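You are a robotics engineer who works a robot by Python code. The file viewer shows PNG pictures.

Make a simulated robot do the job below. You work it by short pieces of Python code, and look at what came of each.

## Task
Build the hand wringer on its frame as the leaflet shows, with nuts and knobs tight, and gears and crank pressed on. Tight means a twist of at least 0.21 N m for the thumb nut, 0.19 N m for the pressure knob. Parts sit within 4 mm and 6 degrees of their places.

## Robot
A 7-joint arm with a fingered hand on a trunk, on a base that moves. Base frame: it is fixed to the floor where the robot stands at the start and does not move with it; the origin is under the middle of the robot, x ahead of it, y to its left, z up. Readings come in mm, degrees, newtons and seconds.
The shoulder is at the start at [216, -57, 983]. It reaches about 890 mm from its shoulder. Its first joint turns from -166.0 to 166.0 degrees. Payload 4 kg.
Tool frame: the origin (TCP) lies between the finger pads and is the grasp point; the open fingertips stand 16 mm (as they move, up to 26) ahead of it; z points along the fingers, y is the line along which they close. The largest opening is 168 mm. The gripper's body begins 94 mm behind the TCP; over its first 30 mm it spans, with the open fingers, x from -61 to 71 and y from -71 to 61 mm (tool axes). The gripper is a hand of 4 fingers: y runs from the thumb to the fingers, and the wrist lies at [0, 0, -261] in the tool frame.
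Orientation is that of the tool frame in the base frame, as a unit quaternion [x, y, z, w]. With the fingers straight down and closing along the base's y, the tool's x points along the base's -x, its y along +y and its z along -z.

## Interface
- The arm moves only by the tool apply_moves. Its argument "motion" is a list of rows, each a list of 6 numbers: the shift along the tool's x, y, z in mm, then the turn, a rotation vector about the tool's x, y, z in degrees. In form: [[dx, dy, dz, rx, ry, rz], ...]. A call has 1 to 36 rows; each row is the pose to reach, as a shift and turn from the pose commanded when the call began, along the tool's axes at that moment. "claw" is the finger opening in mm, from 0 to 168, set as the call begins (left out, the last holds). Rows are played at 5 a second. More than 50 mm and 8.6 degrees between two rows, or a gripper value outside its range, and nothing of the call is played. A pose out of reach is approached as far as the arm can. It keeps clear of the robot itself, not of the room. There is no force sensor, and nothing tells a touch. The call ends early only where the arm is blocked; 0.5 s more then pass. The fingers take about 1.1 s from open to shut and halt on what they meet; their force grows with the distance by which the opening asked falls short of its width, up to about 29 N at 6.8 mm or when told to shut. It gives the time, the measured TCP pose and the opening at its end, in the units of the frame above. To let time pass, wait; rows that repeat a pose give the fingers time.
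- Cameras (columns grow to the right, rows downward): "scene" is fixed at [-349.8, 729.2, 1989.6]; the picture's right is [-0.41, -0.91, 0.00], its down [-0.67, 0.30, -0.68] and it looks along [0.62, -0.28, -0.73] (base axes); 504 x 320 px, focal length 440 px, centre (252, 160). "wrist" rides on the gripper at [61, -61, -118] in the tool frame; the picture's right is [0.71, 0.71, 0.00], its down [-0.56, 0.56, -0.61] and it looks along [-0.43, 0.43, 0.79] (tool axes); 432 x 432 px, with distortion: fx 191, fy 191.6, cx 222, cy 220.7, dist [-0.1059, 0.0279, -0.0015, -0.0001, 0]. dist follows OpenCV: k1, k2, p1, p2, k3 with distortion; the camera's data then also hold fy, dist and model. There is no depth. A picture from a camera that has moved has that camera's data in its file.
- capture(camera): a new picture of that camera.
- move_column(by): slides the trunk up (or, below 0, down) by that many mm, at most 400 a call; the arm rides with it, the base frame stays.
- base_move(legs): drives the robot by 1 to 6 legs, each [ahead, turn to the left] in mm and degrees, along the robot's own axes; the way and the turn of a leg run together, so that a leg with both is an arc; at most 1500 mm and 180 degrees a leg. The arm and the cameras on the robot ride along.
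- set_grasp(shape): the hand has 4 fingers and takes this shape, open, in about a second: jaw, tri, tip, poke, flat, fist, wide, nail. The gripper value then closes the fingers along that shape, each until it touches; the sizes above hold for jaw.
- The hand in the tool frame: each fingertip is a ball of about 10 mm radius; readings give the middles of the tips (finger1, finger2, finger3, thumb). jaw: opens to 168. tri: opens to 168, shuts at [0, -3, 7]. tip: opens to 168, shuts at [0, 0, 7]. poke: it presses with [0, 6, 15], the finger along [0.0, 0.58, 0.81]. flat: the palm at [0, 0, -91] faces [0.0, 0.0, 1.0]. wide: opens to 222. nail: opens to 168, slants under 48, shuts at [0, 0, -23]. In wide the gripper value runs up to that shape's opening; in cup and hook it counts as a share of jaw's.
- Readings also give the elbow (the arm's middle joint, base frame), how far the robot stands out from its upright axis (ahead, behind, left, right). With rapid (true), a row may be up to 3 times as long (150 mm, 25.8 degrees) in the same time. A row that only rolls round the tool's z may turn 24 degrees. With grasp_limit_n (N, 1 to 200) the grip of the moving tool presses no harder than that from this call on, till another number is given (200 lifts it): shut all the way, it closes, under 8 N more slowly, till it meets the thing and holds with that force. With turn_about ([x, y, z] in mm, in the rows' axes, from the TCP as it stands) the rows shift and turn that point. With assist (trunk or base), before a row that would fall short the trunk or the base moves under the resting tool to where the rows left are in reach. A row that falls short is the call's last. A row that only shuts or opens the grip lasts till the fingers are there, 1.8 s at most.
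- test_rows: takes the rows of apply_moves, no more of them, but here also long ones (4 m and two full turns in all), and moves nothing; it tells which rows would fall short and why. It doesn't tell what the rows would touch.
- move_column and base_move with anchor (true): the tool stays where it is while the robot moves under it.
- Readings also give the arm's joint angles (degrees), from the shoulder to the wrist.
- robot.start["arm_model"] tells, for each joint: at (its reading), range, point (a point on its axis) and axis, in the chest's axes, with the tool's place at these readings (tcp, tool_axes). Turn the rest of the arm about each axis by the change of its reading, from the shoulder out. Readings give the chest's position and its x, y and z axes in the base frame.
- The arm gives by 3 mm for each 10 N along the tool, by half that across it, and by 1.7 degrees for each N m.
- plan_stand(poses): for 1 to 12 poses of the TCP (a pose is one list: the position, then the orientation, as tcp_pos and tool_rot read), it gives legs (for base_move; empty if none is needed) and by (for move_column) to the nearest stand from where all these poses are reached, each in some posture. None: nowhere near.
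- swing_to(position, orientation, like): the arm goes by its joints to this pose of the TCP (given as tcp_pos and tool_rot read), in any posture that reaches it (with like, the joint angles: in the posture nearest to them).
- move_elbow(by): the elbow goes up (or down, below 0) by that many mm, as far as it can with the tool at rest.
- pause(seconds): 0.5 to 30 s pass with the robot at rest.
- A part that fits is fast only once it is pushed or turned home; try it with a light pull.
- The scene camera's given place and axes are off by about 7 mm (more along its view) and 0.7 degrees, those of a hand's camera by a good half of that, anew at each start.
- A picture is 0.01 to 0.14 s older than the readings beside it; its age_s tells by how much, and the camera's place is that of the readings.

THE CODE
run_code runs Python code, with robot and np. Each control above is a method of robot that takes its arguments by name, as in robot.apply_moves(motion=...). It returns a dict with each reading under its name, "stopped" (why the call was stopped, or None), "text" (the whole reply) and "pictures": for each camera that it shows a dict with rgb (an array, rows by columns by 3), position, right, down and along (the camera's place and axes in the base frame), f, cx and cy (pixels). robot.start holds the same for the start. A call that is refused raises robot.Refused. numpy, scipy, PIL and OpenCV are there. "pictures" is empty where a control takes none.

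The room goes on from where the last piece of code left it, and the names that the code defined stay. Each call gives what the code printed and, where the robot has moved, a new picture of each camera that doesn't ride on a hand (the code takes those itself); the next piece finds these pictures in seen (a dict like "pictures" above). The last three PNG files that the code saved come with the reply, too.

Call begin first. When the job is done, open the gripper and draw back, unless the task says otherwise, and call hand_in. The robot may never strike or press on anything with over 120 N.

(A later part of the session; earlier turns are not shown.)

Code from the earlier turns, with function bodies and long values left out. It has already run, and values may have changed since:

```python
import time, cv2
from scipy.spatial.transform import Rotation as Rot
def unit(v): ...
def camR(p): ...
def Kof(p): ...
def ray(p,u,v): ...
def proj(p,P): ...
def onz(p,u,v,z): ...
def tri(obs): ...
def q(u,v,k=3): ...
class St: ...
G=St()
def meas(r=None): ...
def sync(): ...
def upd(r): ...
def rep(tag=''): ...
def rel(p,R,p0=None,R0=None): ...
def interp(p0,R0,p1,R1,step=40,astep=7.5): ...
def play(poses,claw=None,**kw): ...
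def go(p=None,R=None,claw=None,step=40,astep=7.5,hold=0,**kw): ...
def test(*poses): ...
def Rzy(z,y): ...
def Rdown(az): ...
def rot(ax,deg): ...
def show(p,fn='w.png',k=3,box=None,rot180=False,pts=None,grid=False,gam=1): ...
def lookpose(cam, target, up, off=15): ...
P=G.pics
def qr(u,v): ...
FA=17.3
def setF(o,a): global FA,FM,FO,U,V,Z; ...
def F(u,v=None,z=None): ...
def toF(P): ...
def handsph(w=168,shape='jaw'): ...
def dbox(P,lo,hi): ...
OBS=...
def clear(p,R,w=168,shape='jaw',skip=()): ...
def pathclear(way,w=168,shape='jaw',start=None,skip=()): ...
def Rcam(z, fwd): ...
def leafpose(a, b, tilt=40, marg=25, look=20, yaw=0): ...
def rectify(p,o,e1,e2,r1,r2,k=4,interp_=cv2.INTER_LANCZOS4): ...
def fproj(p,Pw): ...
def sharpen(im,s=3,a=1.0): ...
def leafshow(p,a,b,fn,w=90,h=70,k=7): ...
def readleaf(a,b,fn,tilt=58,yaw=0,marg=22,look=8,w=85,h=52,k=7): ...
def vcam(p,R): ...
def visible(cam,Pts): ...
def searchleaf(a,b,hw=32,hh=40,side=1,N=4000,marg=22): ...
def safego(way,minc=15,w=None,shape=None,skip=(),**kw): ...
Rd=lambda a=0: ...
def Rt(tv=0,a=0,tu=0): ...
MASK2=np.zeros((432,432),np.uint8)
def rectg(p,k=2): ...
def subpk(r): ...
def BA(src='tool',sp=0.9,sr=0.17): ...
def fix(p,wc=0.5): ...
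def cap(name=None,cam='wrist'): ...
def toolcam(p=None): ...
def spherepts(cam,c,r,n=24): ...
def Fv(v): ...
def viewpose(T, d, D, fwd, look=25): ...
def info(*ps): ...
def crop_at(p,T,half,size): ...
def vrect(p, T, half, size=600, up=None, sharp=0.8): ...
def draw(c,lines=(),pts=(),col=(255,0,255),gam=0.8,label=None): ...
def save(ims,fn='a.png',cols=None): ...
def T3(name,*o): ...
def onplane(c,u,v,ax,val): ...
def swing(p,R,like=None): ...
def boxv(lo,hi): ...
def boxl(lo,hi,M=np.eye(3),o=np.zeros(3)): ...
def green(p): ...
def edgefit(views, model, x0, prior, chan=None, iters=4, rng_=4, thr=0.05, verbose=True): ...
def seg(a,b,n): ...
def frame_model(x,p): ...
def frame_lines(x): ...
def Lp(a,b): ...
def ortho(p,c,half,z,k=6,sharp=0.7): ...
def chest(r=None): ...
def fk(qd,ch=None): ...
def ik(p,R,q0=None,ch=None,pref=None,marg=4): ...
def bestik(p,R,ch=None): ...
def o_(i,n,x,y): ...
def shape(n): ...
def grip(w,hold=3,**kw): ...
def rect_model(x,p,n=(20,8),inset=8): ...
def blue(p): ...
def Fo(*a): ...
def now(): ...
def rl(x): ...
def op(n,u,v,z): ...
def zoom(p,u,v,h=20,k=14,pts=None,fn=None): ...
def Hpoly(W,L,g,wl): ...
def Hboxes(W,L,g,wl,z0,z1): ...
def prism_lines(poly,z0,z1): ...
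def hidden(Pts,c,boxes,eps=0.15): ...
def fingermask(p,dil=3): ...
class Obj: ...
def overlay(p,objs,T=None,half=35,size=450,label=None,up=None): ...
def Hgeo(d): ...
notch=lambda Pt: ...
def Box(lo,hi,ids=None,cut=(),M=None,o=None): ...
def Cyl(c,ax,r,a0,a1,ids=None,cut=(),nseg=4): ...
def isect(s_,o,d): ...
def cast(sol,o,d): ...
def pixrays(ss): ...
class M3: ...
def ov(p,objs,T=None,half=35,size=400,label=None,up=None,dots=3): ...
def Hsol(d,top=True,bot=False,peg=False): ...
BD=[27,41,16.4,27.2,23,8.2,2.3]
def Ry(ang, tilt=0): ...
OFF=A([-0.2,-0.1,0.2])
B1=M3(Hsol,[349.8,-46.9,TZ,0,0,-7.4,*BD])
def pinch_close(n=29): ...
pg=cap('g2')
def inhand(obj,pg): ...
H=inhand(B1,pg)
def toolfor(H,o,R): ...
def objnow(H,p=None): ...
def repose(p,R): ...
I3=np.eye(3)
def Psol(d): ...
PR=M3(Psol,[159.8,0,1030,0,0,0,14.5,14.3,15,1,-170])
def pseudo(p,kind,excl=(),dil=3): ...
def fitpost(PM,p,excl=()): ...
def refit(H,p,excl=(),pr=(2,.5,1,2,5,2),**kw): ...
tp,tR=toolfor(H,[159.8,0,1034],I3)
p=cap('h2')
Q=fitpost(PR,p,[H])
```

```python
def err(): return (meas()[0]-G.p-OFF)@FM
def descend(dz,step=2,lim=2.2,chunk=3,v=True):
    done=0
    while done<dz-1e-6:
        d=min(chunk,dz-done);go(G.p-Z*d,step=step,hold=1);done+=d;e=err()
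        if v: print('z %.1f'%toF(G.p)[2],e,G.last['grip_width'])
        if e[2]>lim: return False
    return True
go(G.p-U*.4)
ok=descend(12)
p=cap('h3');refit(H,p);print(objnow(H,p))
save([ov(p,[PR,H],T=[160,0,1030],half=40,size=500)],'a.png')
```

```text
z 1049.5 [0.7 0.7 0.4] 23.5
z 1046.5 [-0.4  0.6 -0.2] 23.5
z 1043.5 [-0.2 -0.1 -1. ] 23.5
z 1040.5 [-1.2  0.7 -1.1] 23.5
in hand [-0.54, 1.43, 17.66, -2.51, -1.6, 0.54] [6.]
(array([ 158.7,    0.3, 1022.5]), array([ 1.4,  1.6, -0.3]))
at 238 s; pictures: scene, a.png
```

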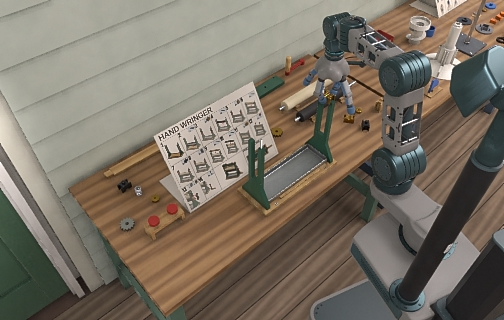

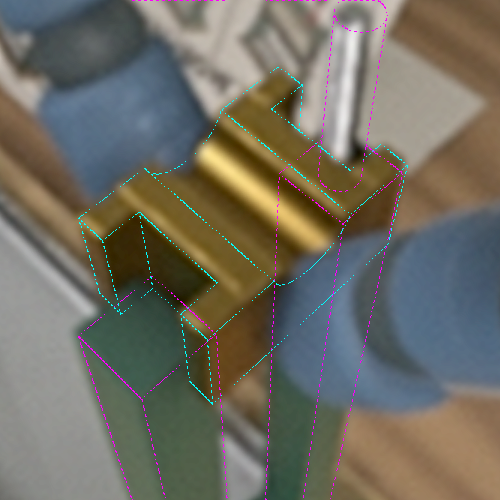

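```python
ok=descend(toF(G.p)[2]-987,step=4,chunk=12)
if ok:
    grip(50,hold=4);now();p=cap('h4')
    go(G.p+Z*110,step=20,claw=70,hold=1);p2=cap('h5')
    Bs=M3(Hsol,[159.8,0,860,0,0,0,*BD])
    save([ov(p,[Bs],half=45,size=500),ov(p2,[Bs],half=45,size=500)],'a.png')
```

```text
z 1028.5 [ 0.5  0.2 -1.5] 23.6
z 1016.5 [ 0.7  0.4 -0.2] 23.6
z 1004.5 [ 0.7  0.7 -0. ] 23.6
z 992.5 [ 1.  -0.4  0.4] 24.2
z 987.0 [ 0.4 -0.5  0.5] 24.2
F [161.   -1.  987.3] cmd [160.5  -0.5 987.2] w 51.5 tips [[124.0, 0.0, -12.9], [0.4, 34.4, 5.1], [-124.0, -0.1, -11.5], [0.2, -35.1, 6.0]]
at 247 s; pictures: scene, a.png
```

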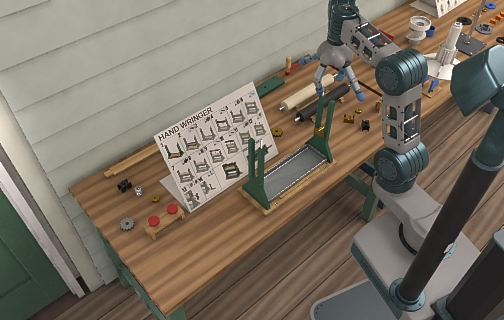

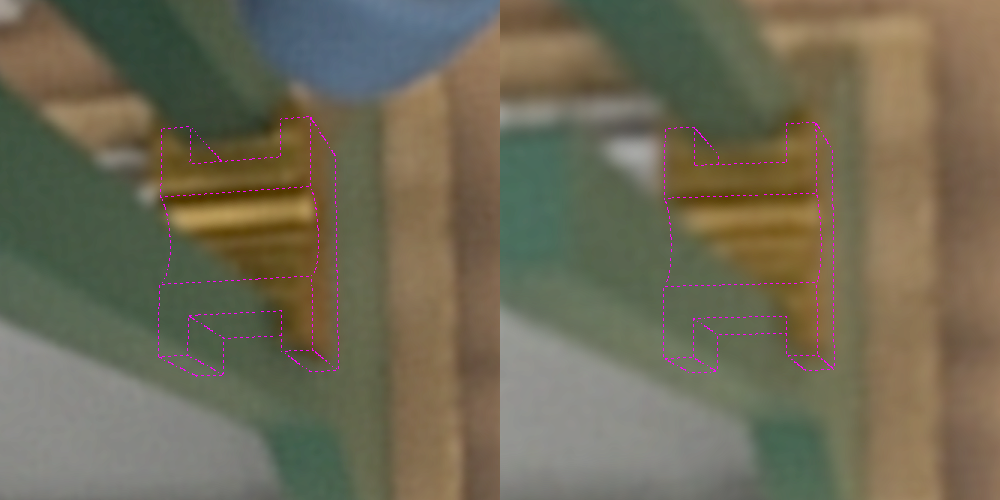

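```python
shape('jaw');grip(168)
ok=safego([(F(300,-20,1100),Rt(5)),(F(380,60,920),Rt(10))]);rep();cap('q1')
ok=safego([(F(500,100,900),Rt(25,-20))]);rep();cap('q2')
ok=safego([(F(300,150,900),Rt(15,10))]);rep();cap('q3')
save([ortho(P[n],(400,240),(230,110),780,2.5) for n in('q1','q2','q3')],'a.png',1)
```

```text
t=252.4 tcp [ 704.8 -159.2  920.4] err [-1.4  0.3  0.4] rerr [ 0.  -0.  -0.2] w 167.6 stop None J [ -17.2   35.6   76.3    3.5   69.6   96.1 -149.5]
NOT MOVED [(np.float64(103.7), 'rollers')] would fall short: row 1 (row 1: joint 4, 5 at its end (1 is at the shoulder); short by 107.0 mm and 21.0 degrees; another posture of the arm reaches the last pose; with assist the robot looks for a place from which the rows are in reach)
fingertips at the last pose, as now bent (base frame): [[723.0, -191.0, 877.0], [844.0, -201.0, 929.0], [842.0, -332.0, 911.0], [721.0, -322.0, 858.0]]
 t=252.4 tcp [ 704.8 -159.2  920.4] err [-1.4  0.3  0.4] rerr [ 0.  -0.  -0.2] w 167.6 stop None J [ -17.2   35.6   76.3    3.5   69.6   96.1 -149.5]
NOT MOVED [(np.float64(78.9), 'footR')] would fall short: row 1 (row 1: joint 4, 5 at its end (1 is at the shoulder); short by 82.0 mm and 8.0 degrees; another posture of the arm reaches the last pose; with assist the robot looks for a place from which the rows are in reach)
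fingertips at the last pose, as now bent (base frame): [[683.0, -27.0, 873.0], [797.0, 32.0, 907.0], [857.0, -86.0, 914.0], [743.0, -144.0, 879.0]]
 t=252.4 tcp [ 704.8 -159.2  920.4] err [-1.4  0.3  0.4] rerr [ 0.  -0.  -0.2] w 167.6 stop None J [ -17.2   35.6   76.3    3.5   69.6   96.1 -149.5]
at 252 s; pictures: scene, a.png
```

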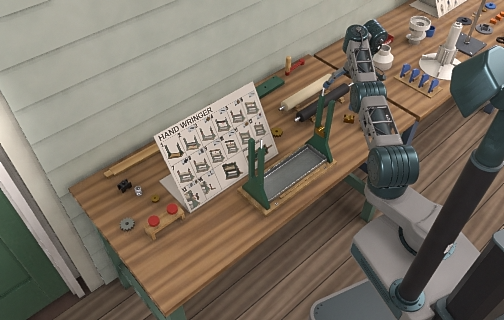

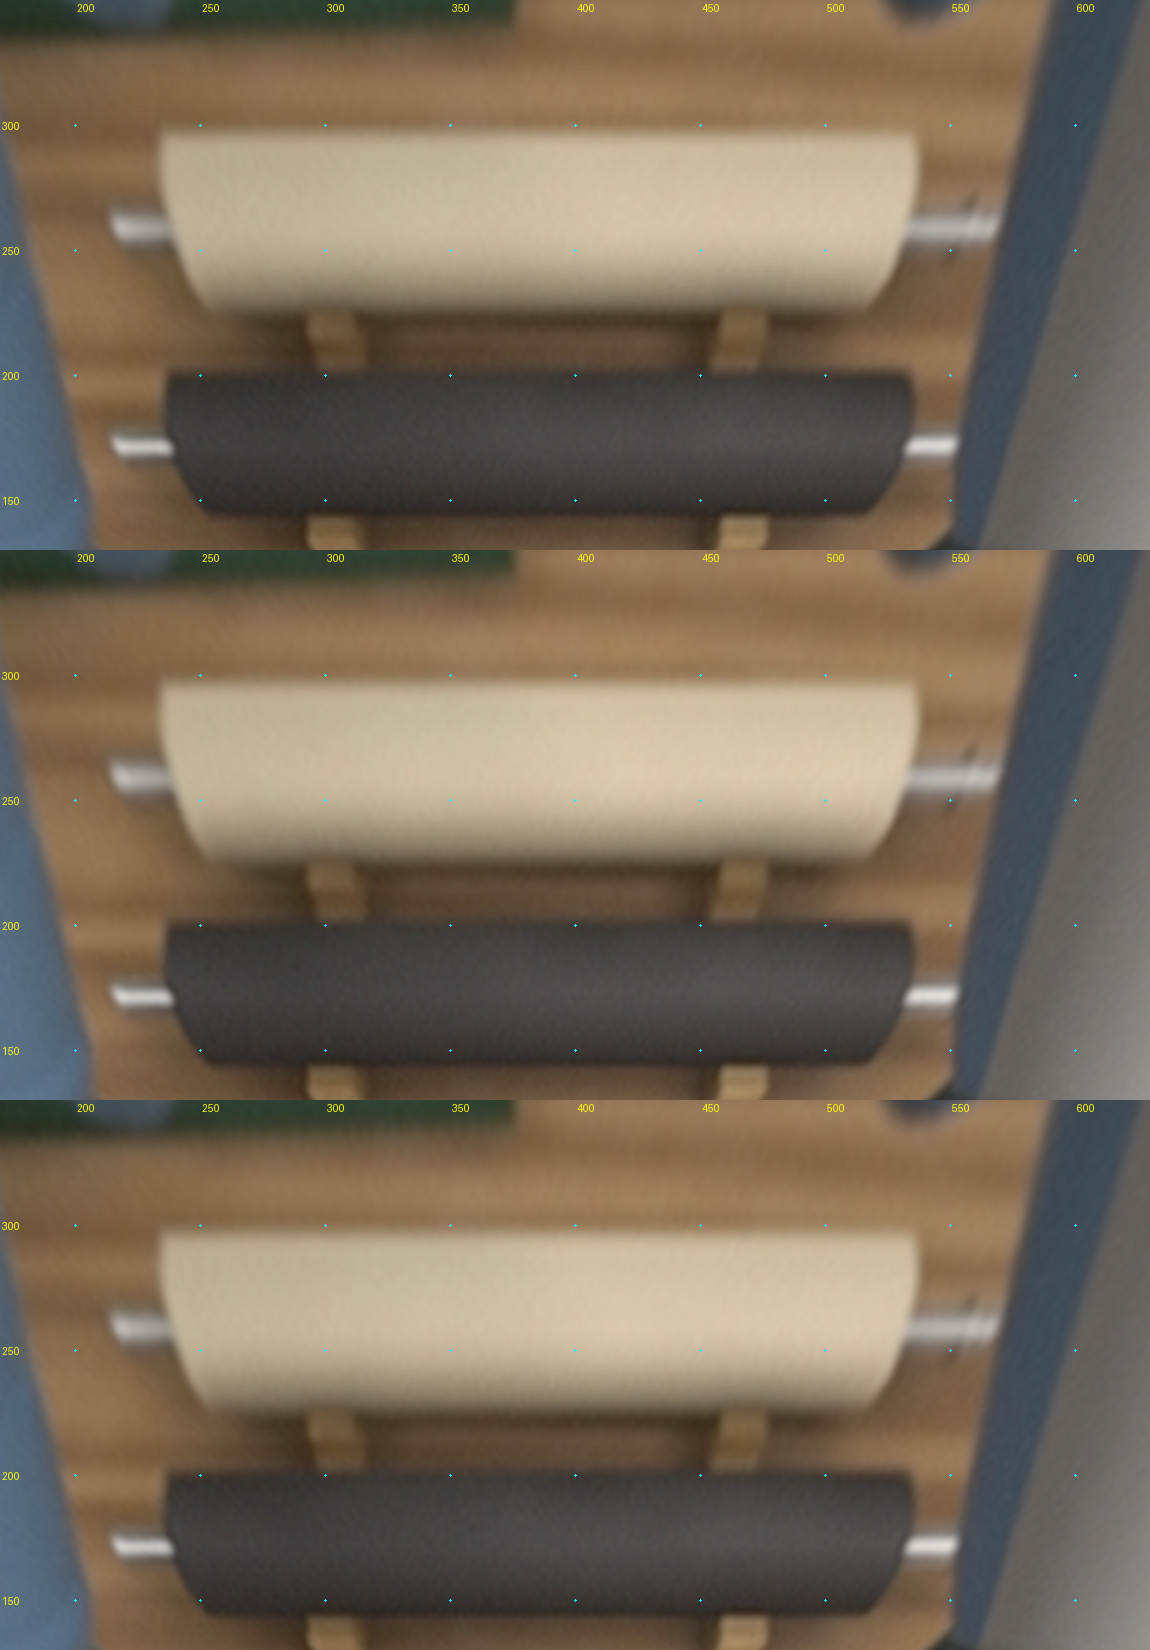

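```python
def basepose():
    x,y,h=G.last['robot x, y, heading'];return toF([x,y,0])[:2],h-FA
def base(legs,**kw):
    r=upd(robot.base_move(legs=[[float(a),float(b)] for a,b in legs],**kw));sync();print('base',basepose(),r['stopped'],r['text'].split('\n')[0][:150]);return r
def wrap(a): return (a+180)%360-180
def drive(u,v,h=0,back=None):
    (u0,v0),h0=basepose();d=np.hypot(u-u0,v-v0);az=np.degrees(np.arctan2(-(u-u0),v-v0))
    if back is None: back=abs(wrap(az-h0))+abs(wrap(h-az))>abs(wrap(az+180-h0))+abs(wrap(h-az-180))
    if back: az=wrap(az+180);d=-d
    legs=[[0,wrap(az-h0)],[d,0],[0,wrap(h-az)]];legs=[l for l in legs if abs(l[0])>1 or abs(l[1])>.3];print(np.round(legs,1).tolist())
    return base(legs)
print(basepose())
safego([(F(370,-30,1000),Rt(10))]);
repose(F(200,-170,1160),Rt(10))
drive(130,-450,0);print(G.last['text'])
```

```text
(array([  20. , -566.2]), -17.360000000000003)
like [ 29.9 -42.9 -26.3 104.5  22.6  91.9 -71.7] 0.01
 t=257.2 tcp [ 434.2  -55.6 1160.1] err [1.1 0.2 0.1] rerr [-0. -0. -0.] w 167.6 stop None J [ 31.4 -45.  -25.7 104.1  21.3  91.7 -69.9]
[[0.0, -26.1], [160.0, 0.0], [0.0, 43.4]]
base (array([ 128.4, -453.4]), 0.03999999999999915) None clock: 262.0
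clock: 262.0
tcp_pos: [574.8, 5.0, 1159.2]
tool_rot: [0.09, 0.992, 0.057, 0.067]
grip_width: 167.6
shape: jaw
fingertips: [[93.7, 0.4, 6.9], [0.3, 93.2, 7.6], [-94.3, 0.2, 5.0], [-0.3, -93.7, 7.4]]
joint angles: [31.8, -46.0, -25.5, 103.9, 22.8, 91.6, -70.8]
elbow: [293.4, -140.0, 1325.0]
trunk travel left (down, up): [-557.0, 33.0]
robot x, y, heading: [141.3, -71.5, 17.3]
stands out: [532.0, 256.0, 267.0, 267.0]
chest position: [145.4, -71.3, 1072.1]
chest axes: [[0.9545, 0.2983, -0.0001], [-0.2983, 0.9545, 0.0001], [0.0001, -0.0001, 1.0]]
at 262 s; pictures: scene
```

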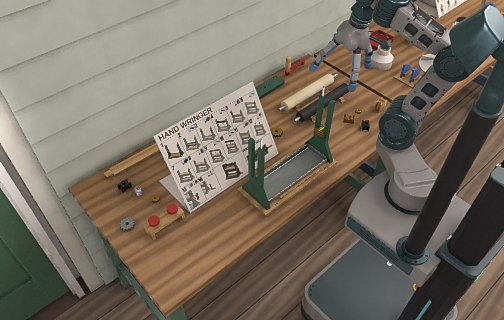

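```python
OFF=np.zeros(3)
repose(F(200,-40,1130),Ry(180))
safego([(F(160,0,1085),Ry(180))]);rep();p=cap('k1');Q=fitpost(PR,p);print('post',Q.x[:2].round(2).tolist())
ok=safego([(F(200,0,1110),Ry(180)),(F(330,60,1080),Rt(5)),(F(400,120,920),Rt(10))]);rep();cap('q2')
ok=safego([(F(480,130,880),Rt(15,-30))]);rep();cap('q3')
ok=safego([(F(330,170,880),Rt(10,45))]);rep();cap('q4')
def Rsol(d):
    r,hl,rs,l0,l1=d;return [Cyl([0,0],0,r,-hl,hl,ids=1,nseg=10),Cyl([0,0],0,rs,-l0,l1,ids=30,nseg=3)]
RD=M3(Rsol,[383,172,778,0,0,0,22,147,5,170,212]);RC=M3(Rsol,[383,257,778,0,0,0,22,147,5,170,188])
save([ov(P[n],[RD,RC],T=[395,215,780],half=230,size=1000,up=[0,1,0])[300:700] for n in('q2','q3','q4')],'a.png',1)
```

```text
like [  11.5    0.   -27.6  110.8   -0.1   96.8 -101.4] 0.0
 t=263.8 tcp [ 557.2  -17.7 1128.8] err [-0.1 -0.5 -1.2] rerr [-0.1  0.2  0.1] w 167.6 stop None J [  12.7   -1.7  -27.5  110.9   -0.7   96.7 -100.3]
 t=264.5 tcp [ 585.    34.2 1084.7] err [ 1.4  1.4 -0.3] rerr [-0.3  0.3  0.2] w 167.6 stop None J [  6.   -3.5 -21.2 115.3   2.   86.3 -94.5]
post [160.73, -0.43]
 t=269.2 tcp [ 768.2 -160.8  917.9] err [-1.2 -0.  -2.1] rerr [ 0.1 -0.1  0.1] w 167.6 stop None J [ 27.4   6.1  18.4 107.   -8.1  45.9 -72.3]
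 t=270.6 tcp [ 802.7 -233.2  880.6] err [-0.   1.   0.6] rerr [-0.1 -0.1 -0.1] w 167.6 stop None J [ 30.5  12.7  29.9  98.7 -13.2  39.4 -48.7]
 t=273.3 tcp [794.5 -78.8 881. ] err [-1.9  0.3  1. ] rerr [0.1 0.  0.2] w 167.6 stop None J [  25.3   -4.6   25.1  105.2   -4.6   40.3 -107.4]
at 273 s; pictures: scene, a.png
```

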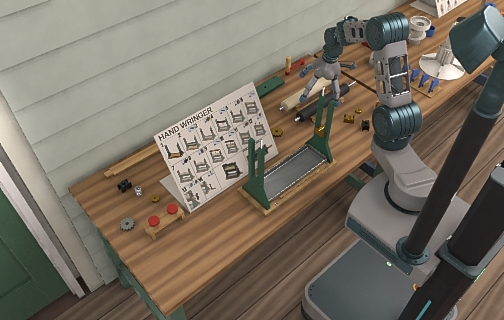

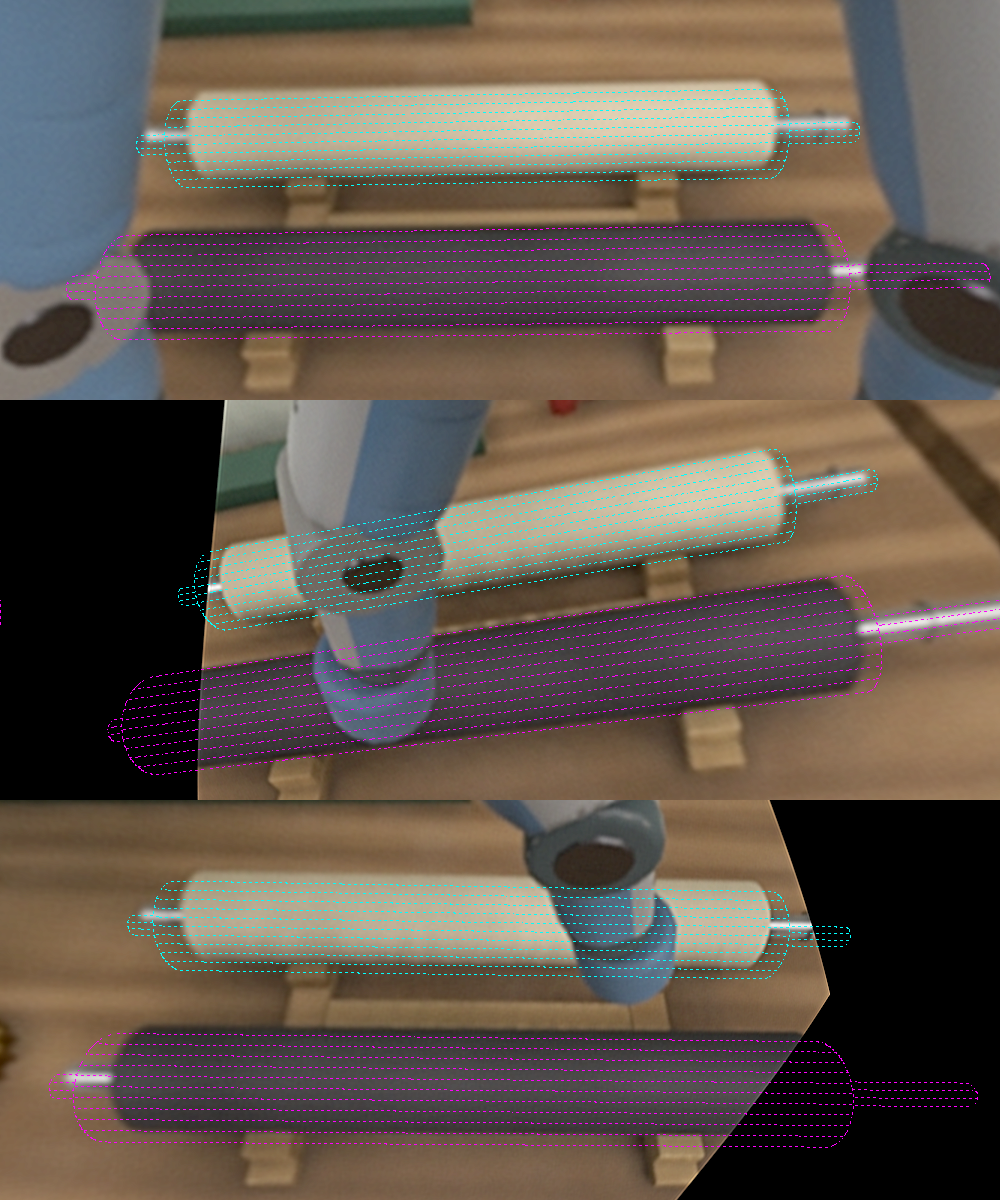

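```python
vs=[P[n] for n in('q1','q2','q3','q4')]
RD.x[:]=[384,176,777,0,0,0,21.5,140,5,168,212];RC.x[:]=[384,263,777,0,0,0,21.5,140,5,168,186]
t0=time.time()
RD.fit(vs,[8,8,8,0,0,3,3,8,1,8,8],iters=(2.5,1,0),ss=2,lum=1);RC.fit(vs,[8,8,8,0,0,3,3,8,1,8,8],iters=(2.5,1,0),ss=2,lum=1);print(time.time()-t0)
save([ov(P['q3'],[RD,RC],T=[560,180,778],half=50,size=500,up=[0,1,0]),draw(vrect(P['q3'],[560,180,778],50,500,up=[0,1,0])),draw(vrect(P['q3'],[555,262,778],50,500,up=[0,1,0])),ov(P['q4'],[RD,RC],T=[230,220,778],half=70,size=500,up=[0,1,0])],'a.png',2)
```

```text
x [385.97, 175.88, 776.87, 0.0, 0.0, -0.06, 23.25, 138.47, 3.78, 172.18, 200.66] sd [0.08, 0.04, 0.06, 0.02, 0.03, 0.09, 0.1, 0.42, 0.27] res [7.3, 6.5, 4.8, 3.6]
x [385.13, 264.6, 776.64, 0.0, 0.0, -0.08, 21.44, 139.16, 3.24, 170.49, 185.36] sd [0.09, 0.15, 0.16, 0.03, 0.07, 0.14, 0.17, 0.38, 1.13] res [10.3, 14.1, 12.7, 10.3]
22.396793603897095
at 273 s; pictures: a.png
```

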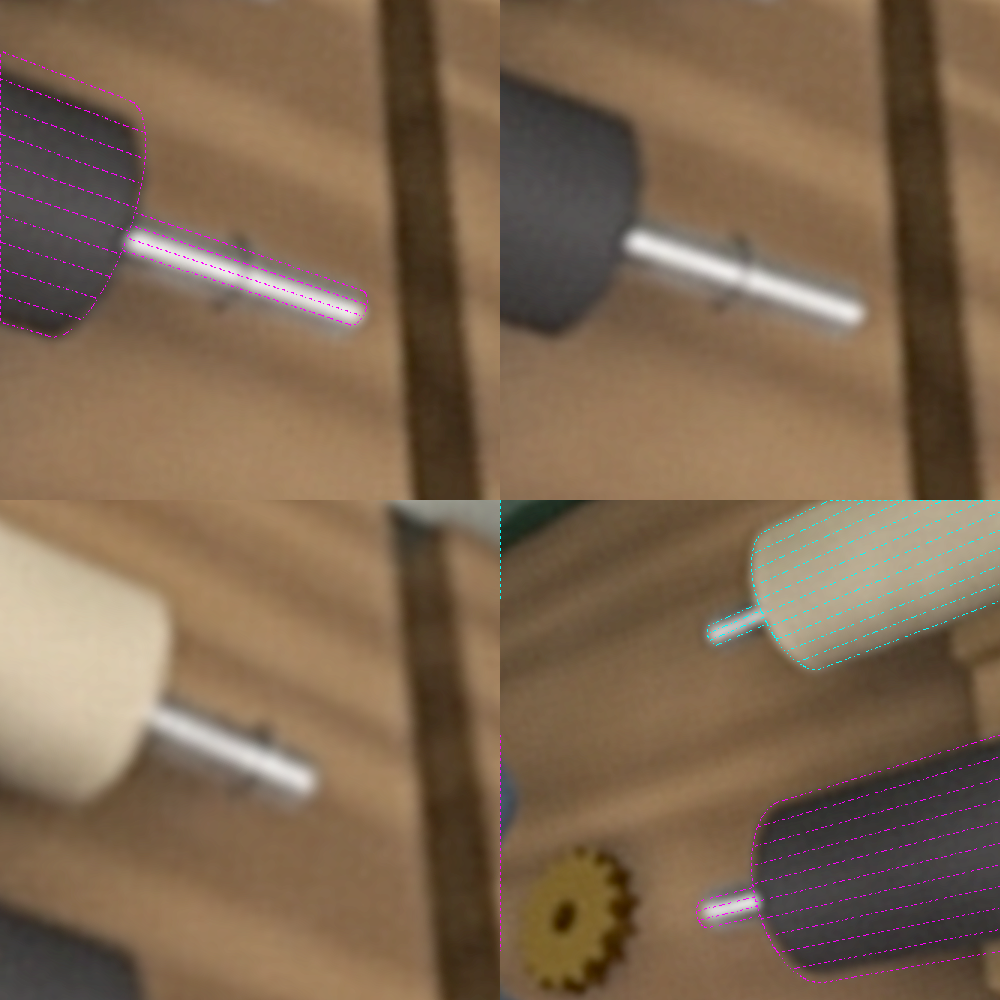

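```python
for n,uv in(('dark',(235,272)),('dark end',(364,316)),('dark body',(128,240))): print(n,onplane(vrect(P['q3'],[560,180,778],50,500,up=[0,1,0]),*uv,2,777))
for n,uv in(('cream',(255,258)),('cream end',(316,283)),('cream body',(150,213))): print(n,onplane(vrect(P['q3'],[555,262,778],50,500,up=[0,1,0]),*uv,2,777))
OBS['rollers']=([245,153,700],[527,288,800])
safego([(F(400,60,880),Ry(217.3-90)),(F(402.8,51.2,810),Ry(217.3-90))]);grip(75);rep()
p=cap('g4');B2=M3(Hsol,[402.8,51.2,742,0,0,37.3,*BD]);B2.fit([p],[5,5,0,0,0,5,0,0,0,0,0,0,0],iters=(1.5,0))
save([cv2.resize(p['rgb'],(500,500)),ov(p,[B2],size=500)],'a.png')
```

```text
dark [557.3 174.3 777. ]
dark end [588.6 174.  777. ]
dark body [533.5 173.5 777. ]
cream [556.9 261.4 777. ]
cream end [571.4 261.8 777. ]
cream body [532.9 261.5 777. ]
 t=278.7 tcp [ 703.9 -182.5  809.2] err [-0.7  1.4 -0.8] rerr [ 0.2 -0.1  0.1] w 74.1 stop None J [ 27.5   6.9  29.  115.9  -0.3  35.1 -71.5]
x [402.4, 51.9, 742.0, 0.0, 0.0, 36.96, 27.0, 41.0, 16.4, 27.2, 23.0, 8.2, 2.3] sd [0.08, 0.09, 0.25] res [3.1]
at 279 s; pictures: scene, a.png
```

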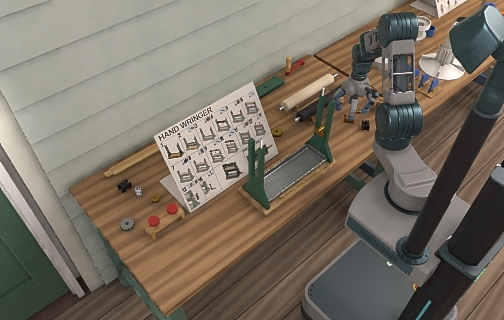

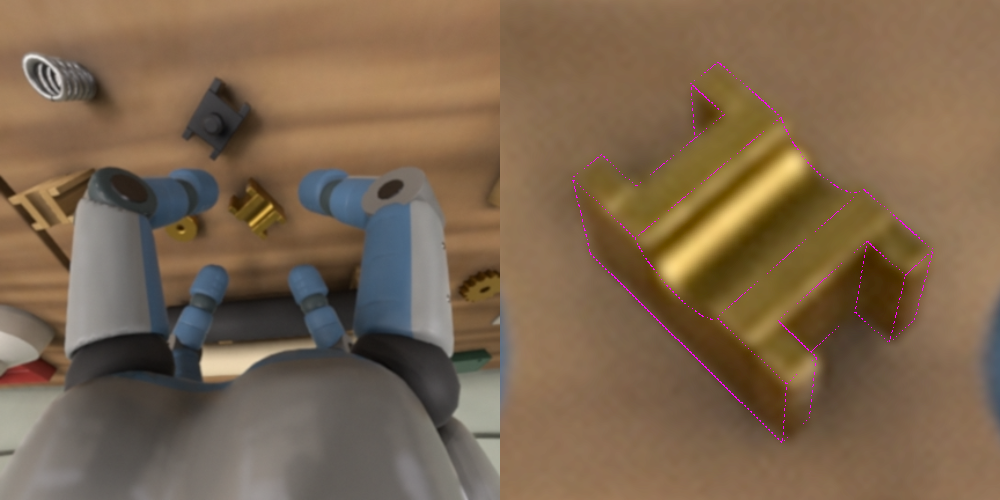

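```python
grip(51,hold=3);go(F(402.6,51.6,780),step=15,hold=1);now();go(F(402.6,51.6,764),step=5,hold=1);now()
grip(15,hold=5,grasp_limit_n=15);now()
go(F(402.6,51.6,800),step=8);go(F(330,-40,800),Ry(90),step=15,astep=6,hold=1);p=cap('g5')
go(F(330,-40,770),step=8,hold=1);descend(6,step=2,chunk=2,lim=1.5)
grip(60,hold=4);go(F(330,-40,840),step=15);go(F(330,-40,840),Ry(180));shape('tip');grip(55);go(F(330,-40,800),step=20,hold=1)
p2=cap('g6');B2=M3(Hsol,[330,-40,742,0,0,0,*BD]);B2.fit([p2],[5,5,0,0,0,5,0,0,0,0,0,0,0],iters=(2.5,1,0))
save([cv2.resize(p['rgb'],(500,500)),ov(p2,[B2],size=500)],'a.png')
```

```text
F [402.8  50.6 780.2] cmd [402.6  51.6 780. ] w 50.0 tips [[35.2, -0.1, 7.5], [-0.2, 34.8, 7.2], [-34.5, 0.1, 7.1], [-0.9, -34.7, 6.8]]
F [403.3  51.8 764.5] cmd [402.6  51.6 764. ] w 50.0 tips [[35.2, -0.1, 7.5], [-0.2, 34.8, 7.2], [-34.5, 0.1, 7.1], [-0.9, -34.7, 6.8]]
F [403.3  51.9 764.1] cmd [402.6  51.6 764. ] w 25.3 tips [[19.5, 0.0, 6.6], [0.2, 21.1, 6.0], [-20.2, -0.9, 5.8], [0.1, -19.9, 6.8]]
z 768.0 [0.2 1.1 0. ] 24.6
z 766.0 [ 0.7  0.5 -0.5] 24.6
z 764.0 [ 0.2 -0.2  0.1] 24.7
x [331.27, -39.87, 742.0, 0.0, 0.0, 0.27, 27.0, 41.0, 16.4, 27.2, 23.0, 8.2, 2.3] sd [0.1, 0.09, 0.27] res [3.4]
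at 301 s; pictures: scene, a.png
```

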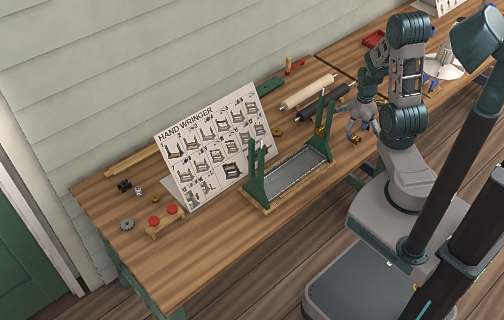

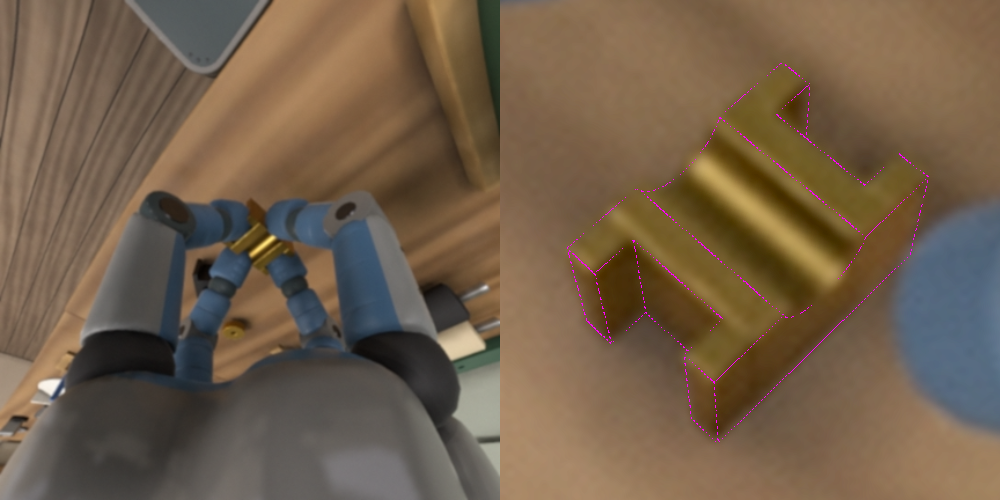

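```python
go(F(331.4,-40,775),step=10,claw=48);go(F(331.4,-40,760),step=5,hold=2);now()
grip(14,hold=5,grasp_limit_n=200);now();pg=cap('g7')
go(F(331.4,-40,790),step=6);go(F(331.4,-30,860),step=25,hold=1);now()
p=cap('g8');H=inhand(B2,pg);H.R0=np.round(H.R0);H.fit([p],[3,3,3,3,5,3,0,0,0,0,0,0,0],iters=(1.5,0,0))
PL=M3(Psol,[-159.8,0,1030,0,0,0,14.5,14.3,15,-1,-170])
ok=safego([(F(331,-30,1125),Ry(180)),(F(-160,0,1125),Ry(180))],step=30);rep()
def align(H,PM,z=1034,n=2,show_=True,R=None,pr=(2,.5,1,2,5,2)):
    R=I3 if R is None else R
    tp,tR=toolfor(H,[PM.x[0],PM.x[1],z+12],R);go(tp+Z*25,tR,step=15);go(tp,tR,step=10,hold=1)
    p=cap();refit(H,p,pr=pr);Q=fitpost(PM,p,[H]);print('post',Q.x[:2].round(2).tolist(),'obj',objnow(H,p))
    tp,tR=toolfor(H,[PM.x[0],PM.x[1],z],R);go(tp,tR,step=5,hold=2)
    p=cap('al');refit(H,p,pr=pr);Q=fitpost(PM,p,[H]);o,rv=objnow(H,p);print('post',Q.x[:2].round(2).tolist(),'obj',o.round(2).tolist(),rv,G.last['fingertips'])
    if show_: save([ov(p,[Q,H],T=[PM.x[0],0,1038],half=40,size=600),draw(vrect(p,[PM.x[0],0,1038],40,600))],'a.png')
    return Q.x[:2]-o[:2]
if ok: d=align(H,PL);print(d)
```

```text
F [332.2 -40.8 759.4] cmd [331.4 -40.  760. ] w 46.7 tips [[124.3, -0.2, -12.7], [-0.1, 32.7, 6.6], [-123.8, 0.0, -13.1], [0.1, -34.5, 7.3]]
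F [331.3 -38.5 759.4] cmd [331.4 -40.  760. ] w 24.9 tips [[100.2, 0.6, 4.4], [-1.0, 20.7, 5.7], [-101.1, -0.2, 4.1], [-0.7, -17.9, 4.8]]
F [330.4 -31.  860.8] cmd [331.4 -30.  860. ] w 25.7 tips [[96.4, -0.1, 5.1], [-1.0, 20.7, 5.7], [-96.9, -0.1, 5.3], [-0.7, -17.9, 4.8]]
x [-1.72, 1.76, 19.18, 1.74, -1.24, -0.75, 27.0, 41.0, 16.4, 27.2, 23.0, 8.2, 2.3] sd [0.18, 0.22, 0.36, 0.45, 0.38, 0.25] res [3.4]
 t=313.4 tcp [ 488.9  338.4 1124.6] err [ 0.2 -0.  -0.4] rerr [-0.2  0.1 -0.2] w 25.6 stop None J [-29.1 -10.5   0.3  86.7  -2.1  93.2 -48. ]
in hand [-2.11, 1.37, 18.68, -1.32, -0.83, -0.46] [7.2]
post [-159.65, -0.03] obj (array([-158.1,    0.1, 1046.9]), array([-0.4,  2.9, -0.3]))
in hand [-1.88, 1.14, 18.12, -1.89, -0.9, -0.68] [7.9]
post [-159.41, 0.17] obj [-159.62, 0.23, 1034.15] [0.2 0.4 0.4] [[96.4, -0.1, 5.1], [-0.4, 20.4, 4.8], [-96.9, -0.1, 5.3], [0.1, -18.6, 5.9]]
[ 0.2 -0.1]
at 318 s; pictures: scene, a.png
```

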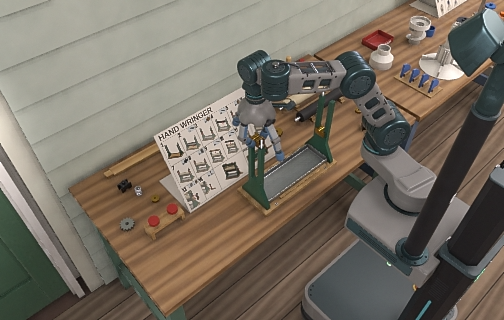

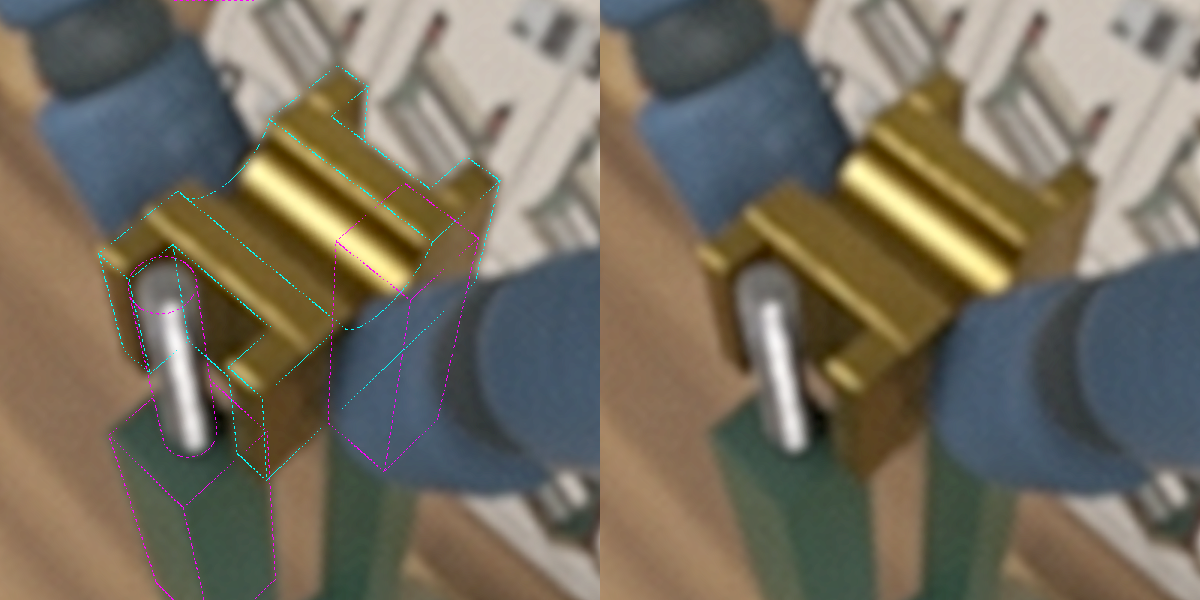

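```python
ok=descend(12)
if ok:
    p=cap();refit(H,p);print(objnow(H,p))
    ok=descend(toF(G.p)[2]-987,step=4,chunk=18)
if ok:
    grip(50,hold=4);go(G.p+Z*120,step=20,claw=70);shape('jaw');grip(168)
    safego([(F(-100,0,1135),Ry(180)),(F(0,0,1120),Ry(180)),(F(-30,0,930),Rt(0,80,-10))]);p1=cap('v1')
    safego([(F(0,0,930),Rt(0,0)),(F(30,0,930),Rt(0,-80,10))]);p2=cap('v2')
    BL=M3(Hsol,[-159.8,0,860,0,0,0,*BD]);BR=M3(Hsol,[159.8,0,860,0,0,0,*BD])
    save([ov(p1,[BL,PL],half=45,size=500),ov(p2,[BR,PR],half=45,size=500)],'a.png')
```

```text
z 1049.7 [-0.4  0.3 -0.2] 25.6
z 1046.7 [-0.9  0.1  1. ] 25.6
z 1043.7 [-1.   0.4  0.5] 25.7
z 1040.7 [-0.4  1.4 -0.8] 25.7
in hand [-2.74, 1.28, 17.94, -1.89, -3.25, -0.98] [9.1]
(array([-159.9,    1.4, 1022.3]), array([2.5, 0.5, 0.6]))
z 1022.7 [-1.   0.8  1.5] 25.7
z 1004.7 [-1.2  0.9  0.8] 25.7
z 987.0 [-0.6  0.2  1.1] 25.7
at 342 s; pictures: scene, a.png
```

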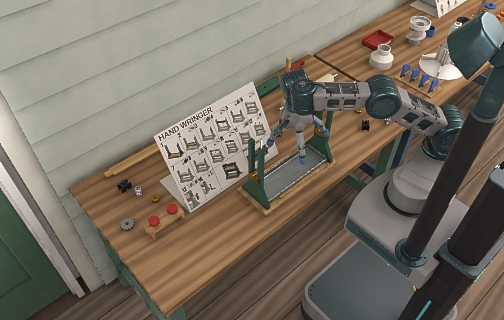

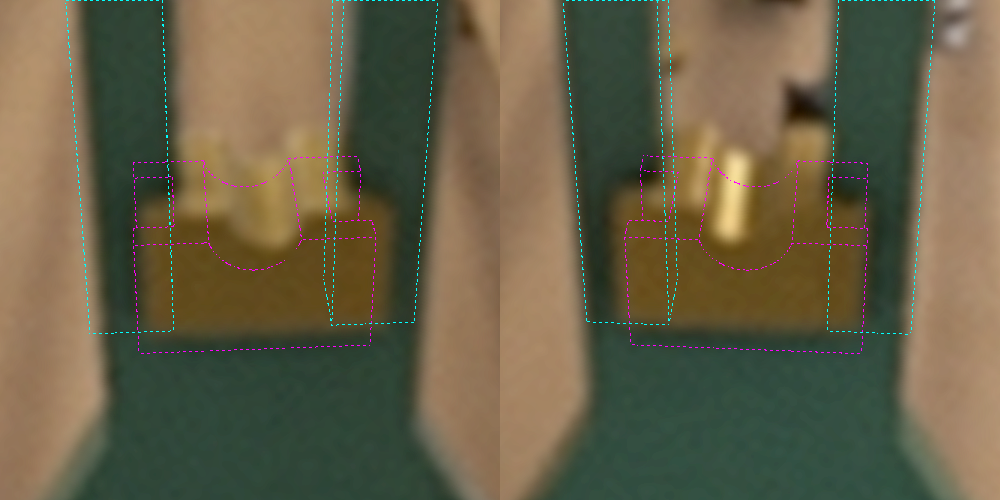

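```python
def Bslot(d):
    return Hsol(d[:7])+[Box([-7.2,14.3,-40],[7.2,29.5,100],ids=20),Box([-7.2,-29.5,-40],[7.2,-14.3,100],ids=20),Box([-7.2,-29.5,-60],[7.2,29.5,0],ids=20)]
for p,sg in((p1,-1),(p2,1)):
    b=M3(Bslot,[sg*159.8,1.5,865,0,0,0,*BD]);b0=M3(Hsol,b.x.copy());d=dict(p);d['mask']=MASK2&cv2.dilate((b0.labels(p,(0,0,432,432),ss=1)>0).astype(np.uint8),np.ones((9,9)))
    b.fit([d],[0,3,5,0,0,0,0,0,0,0,2,0,0],iters=(1,0),lum=1);print(toF(p['position']),toF(p['tool'][0]),toF(p['cmd'][0]))
print(G.last['text'])
```

```text
x [-159.8, 2.02, 863.72, 0.0, 0.0, 0.0, 27.0, 41.0, 16.4, 27.2, 24.68, 8.2, 2.3] sd [0.11, 0.28, 0.33] res [5.1]
[  71.2  -13.8 1028.7] [-30.   -0.3 928.7] [-30.  -0. 930.]
x [159.8, 1.07, 864.82, 0.0, 0.0, 0.0, 27.0, 41.0, 16.4, 27.2, 24.47, 8.2, 2.3] sd [0.14, 0.3, 0.35] res [5.9]
[ -71.6  -14.7 1029.2] [ 28.5   0.5 929.2] [ 30.   0. 930.]
clock: 341.9
tcp_pos: [545.1, 158.6, 929.2]
tool_rot: [0.806, 0.585, -0.028, 0.08]
grip_width: 167.0
shape: jaw
fingertips: [[93.7, 0.0, 5.6], [-0.2, 93.3, 7.2], [-93.3, 0.4, 6.7], [0.5, -93.0, 7.0]]
joint angles: [80.3, -129.2, 53.1, 46.4, 72.0, 83.4, 13.0]
elbow: [372.5, 11.8, 1192.1]
joints allow a turn about the tool's z of: [170.0, -240.0]
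trunk travel left (down, up): [-544.0, 46.0]
robot x, y, heading: [141.3, -71.5, 17.2]
stands out: [541.0, 256.0, 267.0, 267.0]
chest position: [144.9, -70.5, 1061.8]
chest axes: [[0.9545, 0.2982, -0.0002], [-0.2982, 0.9545, -0.0002], [0.0001, 0.0002, 1.0]]
at 342 s; pictures: none, as the robot has not moved
```

```python
safego([(F(0,0,1000),Rt(0,-60)),(F(0,0,1130),Rt(0,-30))])
repose(F(300,0,1130),Rt(5))
ok=safego([(F(530,200,1000),Rt(10)),(F(550,235,840),Rt(5))]);rep();cap('q5')
ok=safego([(F(480,200,850),Rt(0,-80))]);rep();cap('q6')
ok=safego([(F(380,220,900),Rt(0,0)),(F(255,235,840),Rt(0,0))]);rep();cap('q7')
save([ortho(P['q5'],(560,176),(45,30),777,6),ortho(P['q6'],(560,176),(45,30),777,6),ortho(P['q5'],(560,263),(45,30),777,6),ortho(P['q6'],(560,263),(45,30),777,6),ortho(P['q7'],(240,176),(45,30),777,6),ortho(P['q7'],(240,263),(45,30),777,6)],'a.png',2)
```

```text
like [ 64.6 -51.6  -3.   89.4 -36.9  88.3 -21. ] 0.55
 t=347.0 tcp [ 625.7 -100.  1130. ] err [0.5 0.9 0. ] rerr [ 0.  -0.1  0.2] w 167.0 stop None J [ 65.8 -53.4  -2.2  88.8 -36.3  88.1 -21.2]
NOT MOVED [(np.float64(94.8), 'studR'), (np.float64(16.3), 'rollers')] would fall short: row 1, 2 (row 1: the arm can't take that pose from this posture; short by 25.0 mm and 0.0 degrees; no clear posture reaches the last pose from here; it does with the base 100.0 mm ahead and 0.0 to the left; it does with the tool turned by [4.0, -14.0, 0.0] degrees about the base axes; with assist the robot looks for a place from which the rows are in reach)
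fingertips at the last
 t=347.0 tcp [ 625.7 -100.  1130. ] err [0.5 0.9 0. ] rerr [ 0.  -0.1  0.2] w 167.0 stop None J [ 65.8 -53.4  -2.2  88.8 -36.3  88.1 -21.2]
 t=350.0 tcp [ 870.4 -212.2  851.2] err [0.8 1.2 1.2] rerr [0.1 0.2 0. ] w 167.0 stop None J [ 38.8 -10.5  58.8  51.8  -0.2  69.6   7. ]
 t=354.0 tcp [837.8  10.4 839.2] err [ 1.6 -1.4 -0.8] rerr [-0.1 -0.1 -0.1] w 167.0 stop None J [ 38.3 -35.6  51.5  67.9   0.6  60.5 -48. ]
at 354 s; pictures: scene, a.png
```

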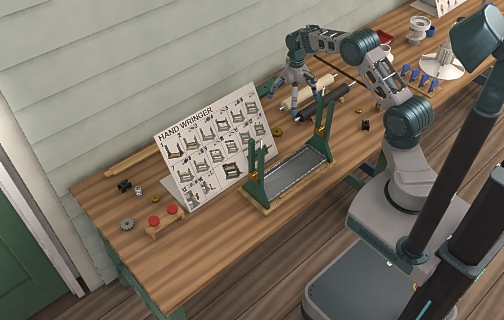

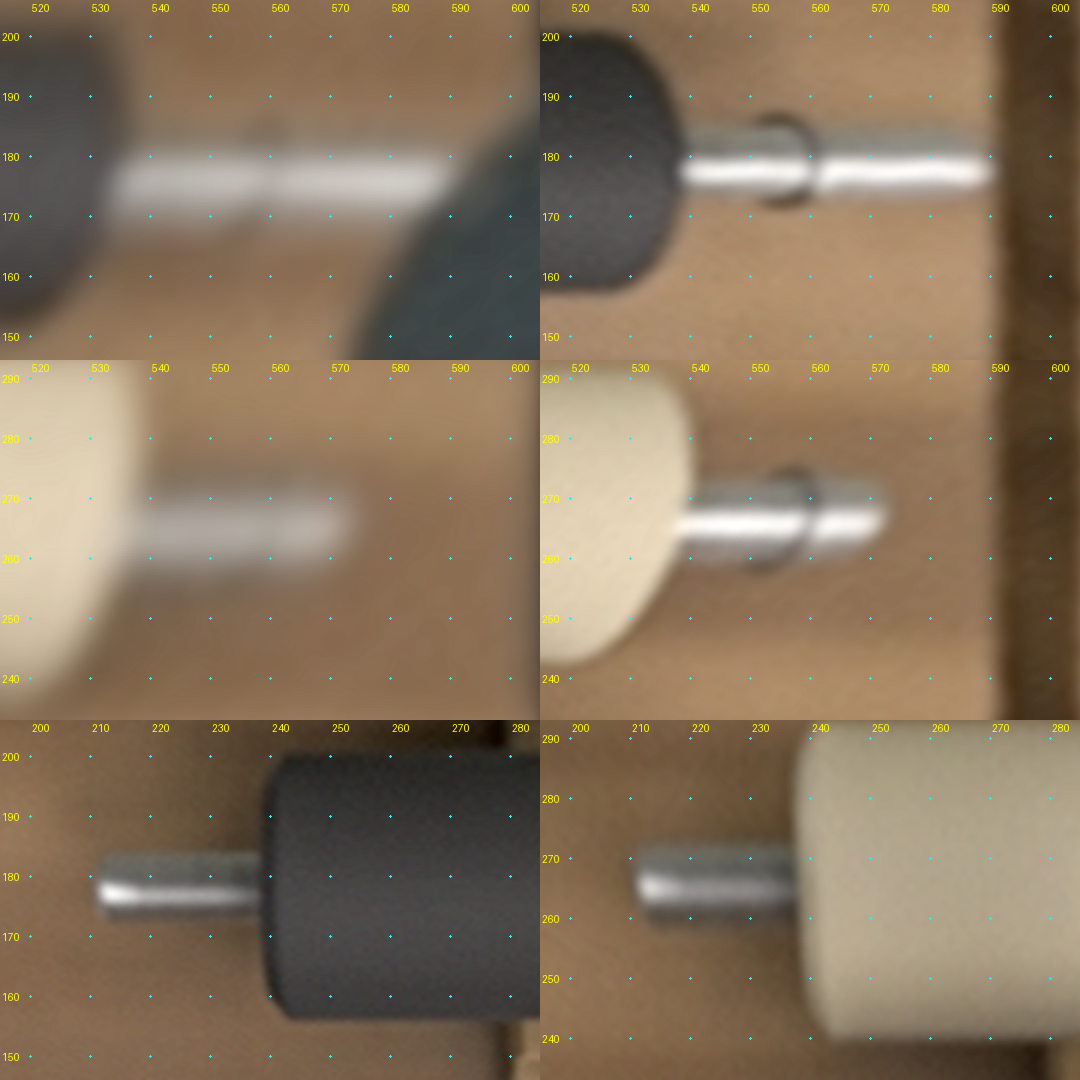

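```python
def Rsol(d):
    r,hl,rs,l0,l1=d;return [Cyl([0,0],0,r,-hl+2,hl-2,ids=1,nseg=10),Cyl([0,0],0,r-2,-hl,hl,ids=1,nseg=10),Cyl([0,0],0,rs,-l0,l1,ids=30,nseg=3),Cyl([0,0],0,7.7,173.3,174.3,ids=40,nseg=1)]
RD=M3(Rsol,[383.5,178.5,774.5,0,0,0,22,143,5.8,173,206]);RC=M3(Rsol,[383.7,267.5,774.5,0,0,0,22,143,5.8,173,189.5])
safego([(F(330,200,880),Rt(0)),(F(384.5,178.5,880),Rt(0))]);rep();grip(95)
go(F(384.5,178.5,825),step=20,hold=1);p=cap('q8')
def rollov(p,Ro,fn='a.png',extra=()):
    o,R=Ro.pose(p);o=toF(o)
    ims=[ov(p,[Ro,*extra],T=o+[k,0,0],half=h,size=420,up=[0,1,0]) for k,h in((-158,40),(0,45),(175,45))];return ims
save(rollov(P['q1'],RD)+rollov(p,RD),'a.png',3)
```

```text
t=355.9 tcp [ 821.  -128.9  878.9] err [ 0.3 -0.3 -1.1] rerr [-0.1 -0.2 -0. ] w 167.0 stop None J [ 49.  -33.   43.3  74.4   0.2  62.1 -61.1]
at 359 s; pictures: scene, a.png
```

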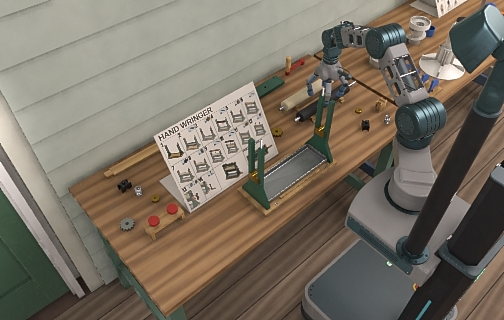

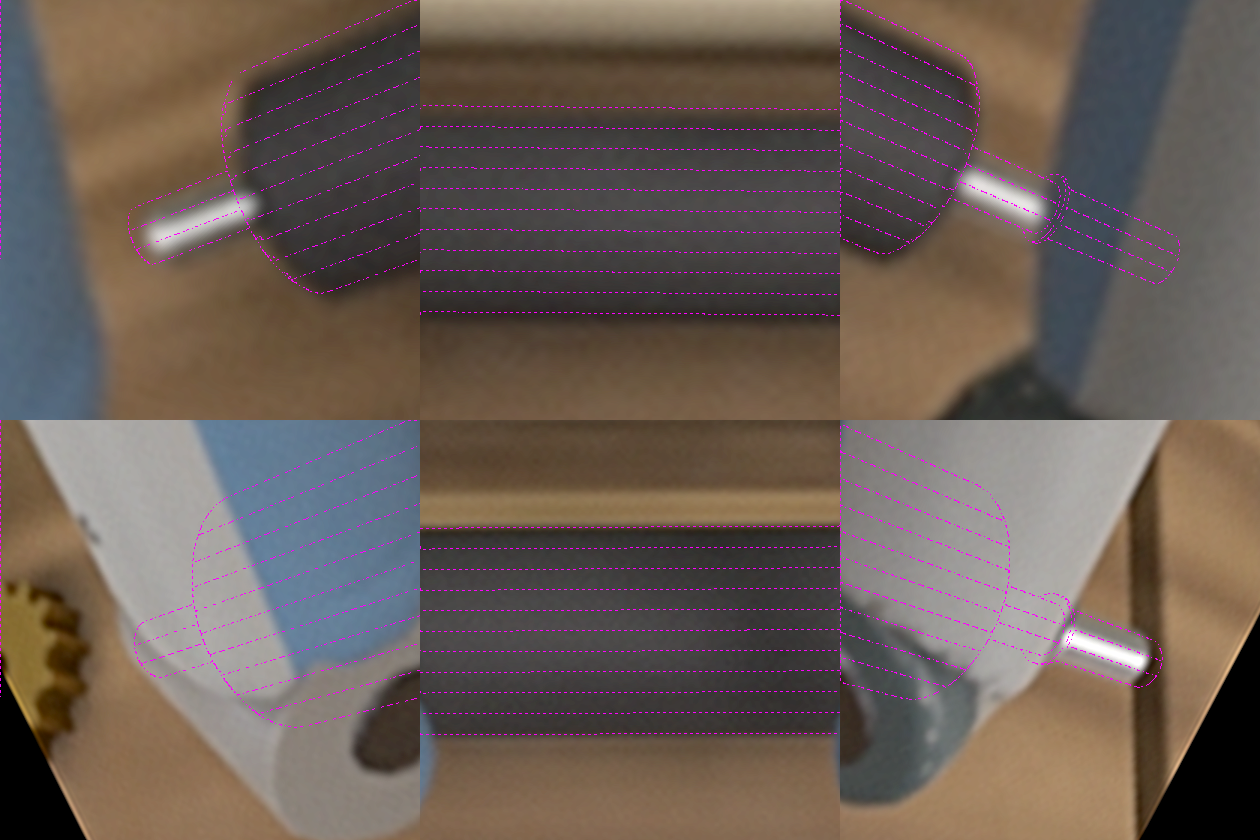

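```python
go(F(384.5,178.3,795),step=10,claw=92);go(F(384.5,178.3,777),step=6,hold=2);now()
grip(0,hold=5);now();pg=cap('q9')
go(F(384.5,178.3,800),step=5);go(F(384.5,170,860),step=15,hold=1);now();p=cap('q10')
H=inhand(RD,pg);print(H.x[:3])
save(rollov(pg,H)+rollov(p,H),'a.png',3);show(p,'b.png',k=2,box=(0,100,432,320))
```

```text
F [384.4 177.7 777.8] cmd [384.5 178.3 777. ] w 91.1 tips [[54.8, -0.1, 7.9], [0.6, 54.7, 7.2], [-54.6, -0.2, 7.0], [0.4, -55.4, 6.4]]
F [385.7 178.8 776.1] cmd [384.5 178.3 777. ] w 66.1 tips [[39.4, 0.0, 5.2], [0.0, 41.4, 6.4], [-41.7, 0.3, 5.9], [0.6, -40.6, 3.9]]
F [383.7 169.8 859.8] cmd [384.5 170.  860. ] w 66.1 tips [[39.4, 0.0, 5.2], [0.0, 41.4, 6.4], [-40.8, 0.2, 5.5], [0.6, -40.6, 3.9]]
[1.2 1.1 2. ]
at 368 s; pictures: scene, a.png, b.png
```

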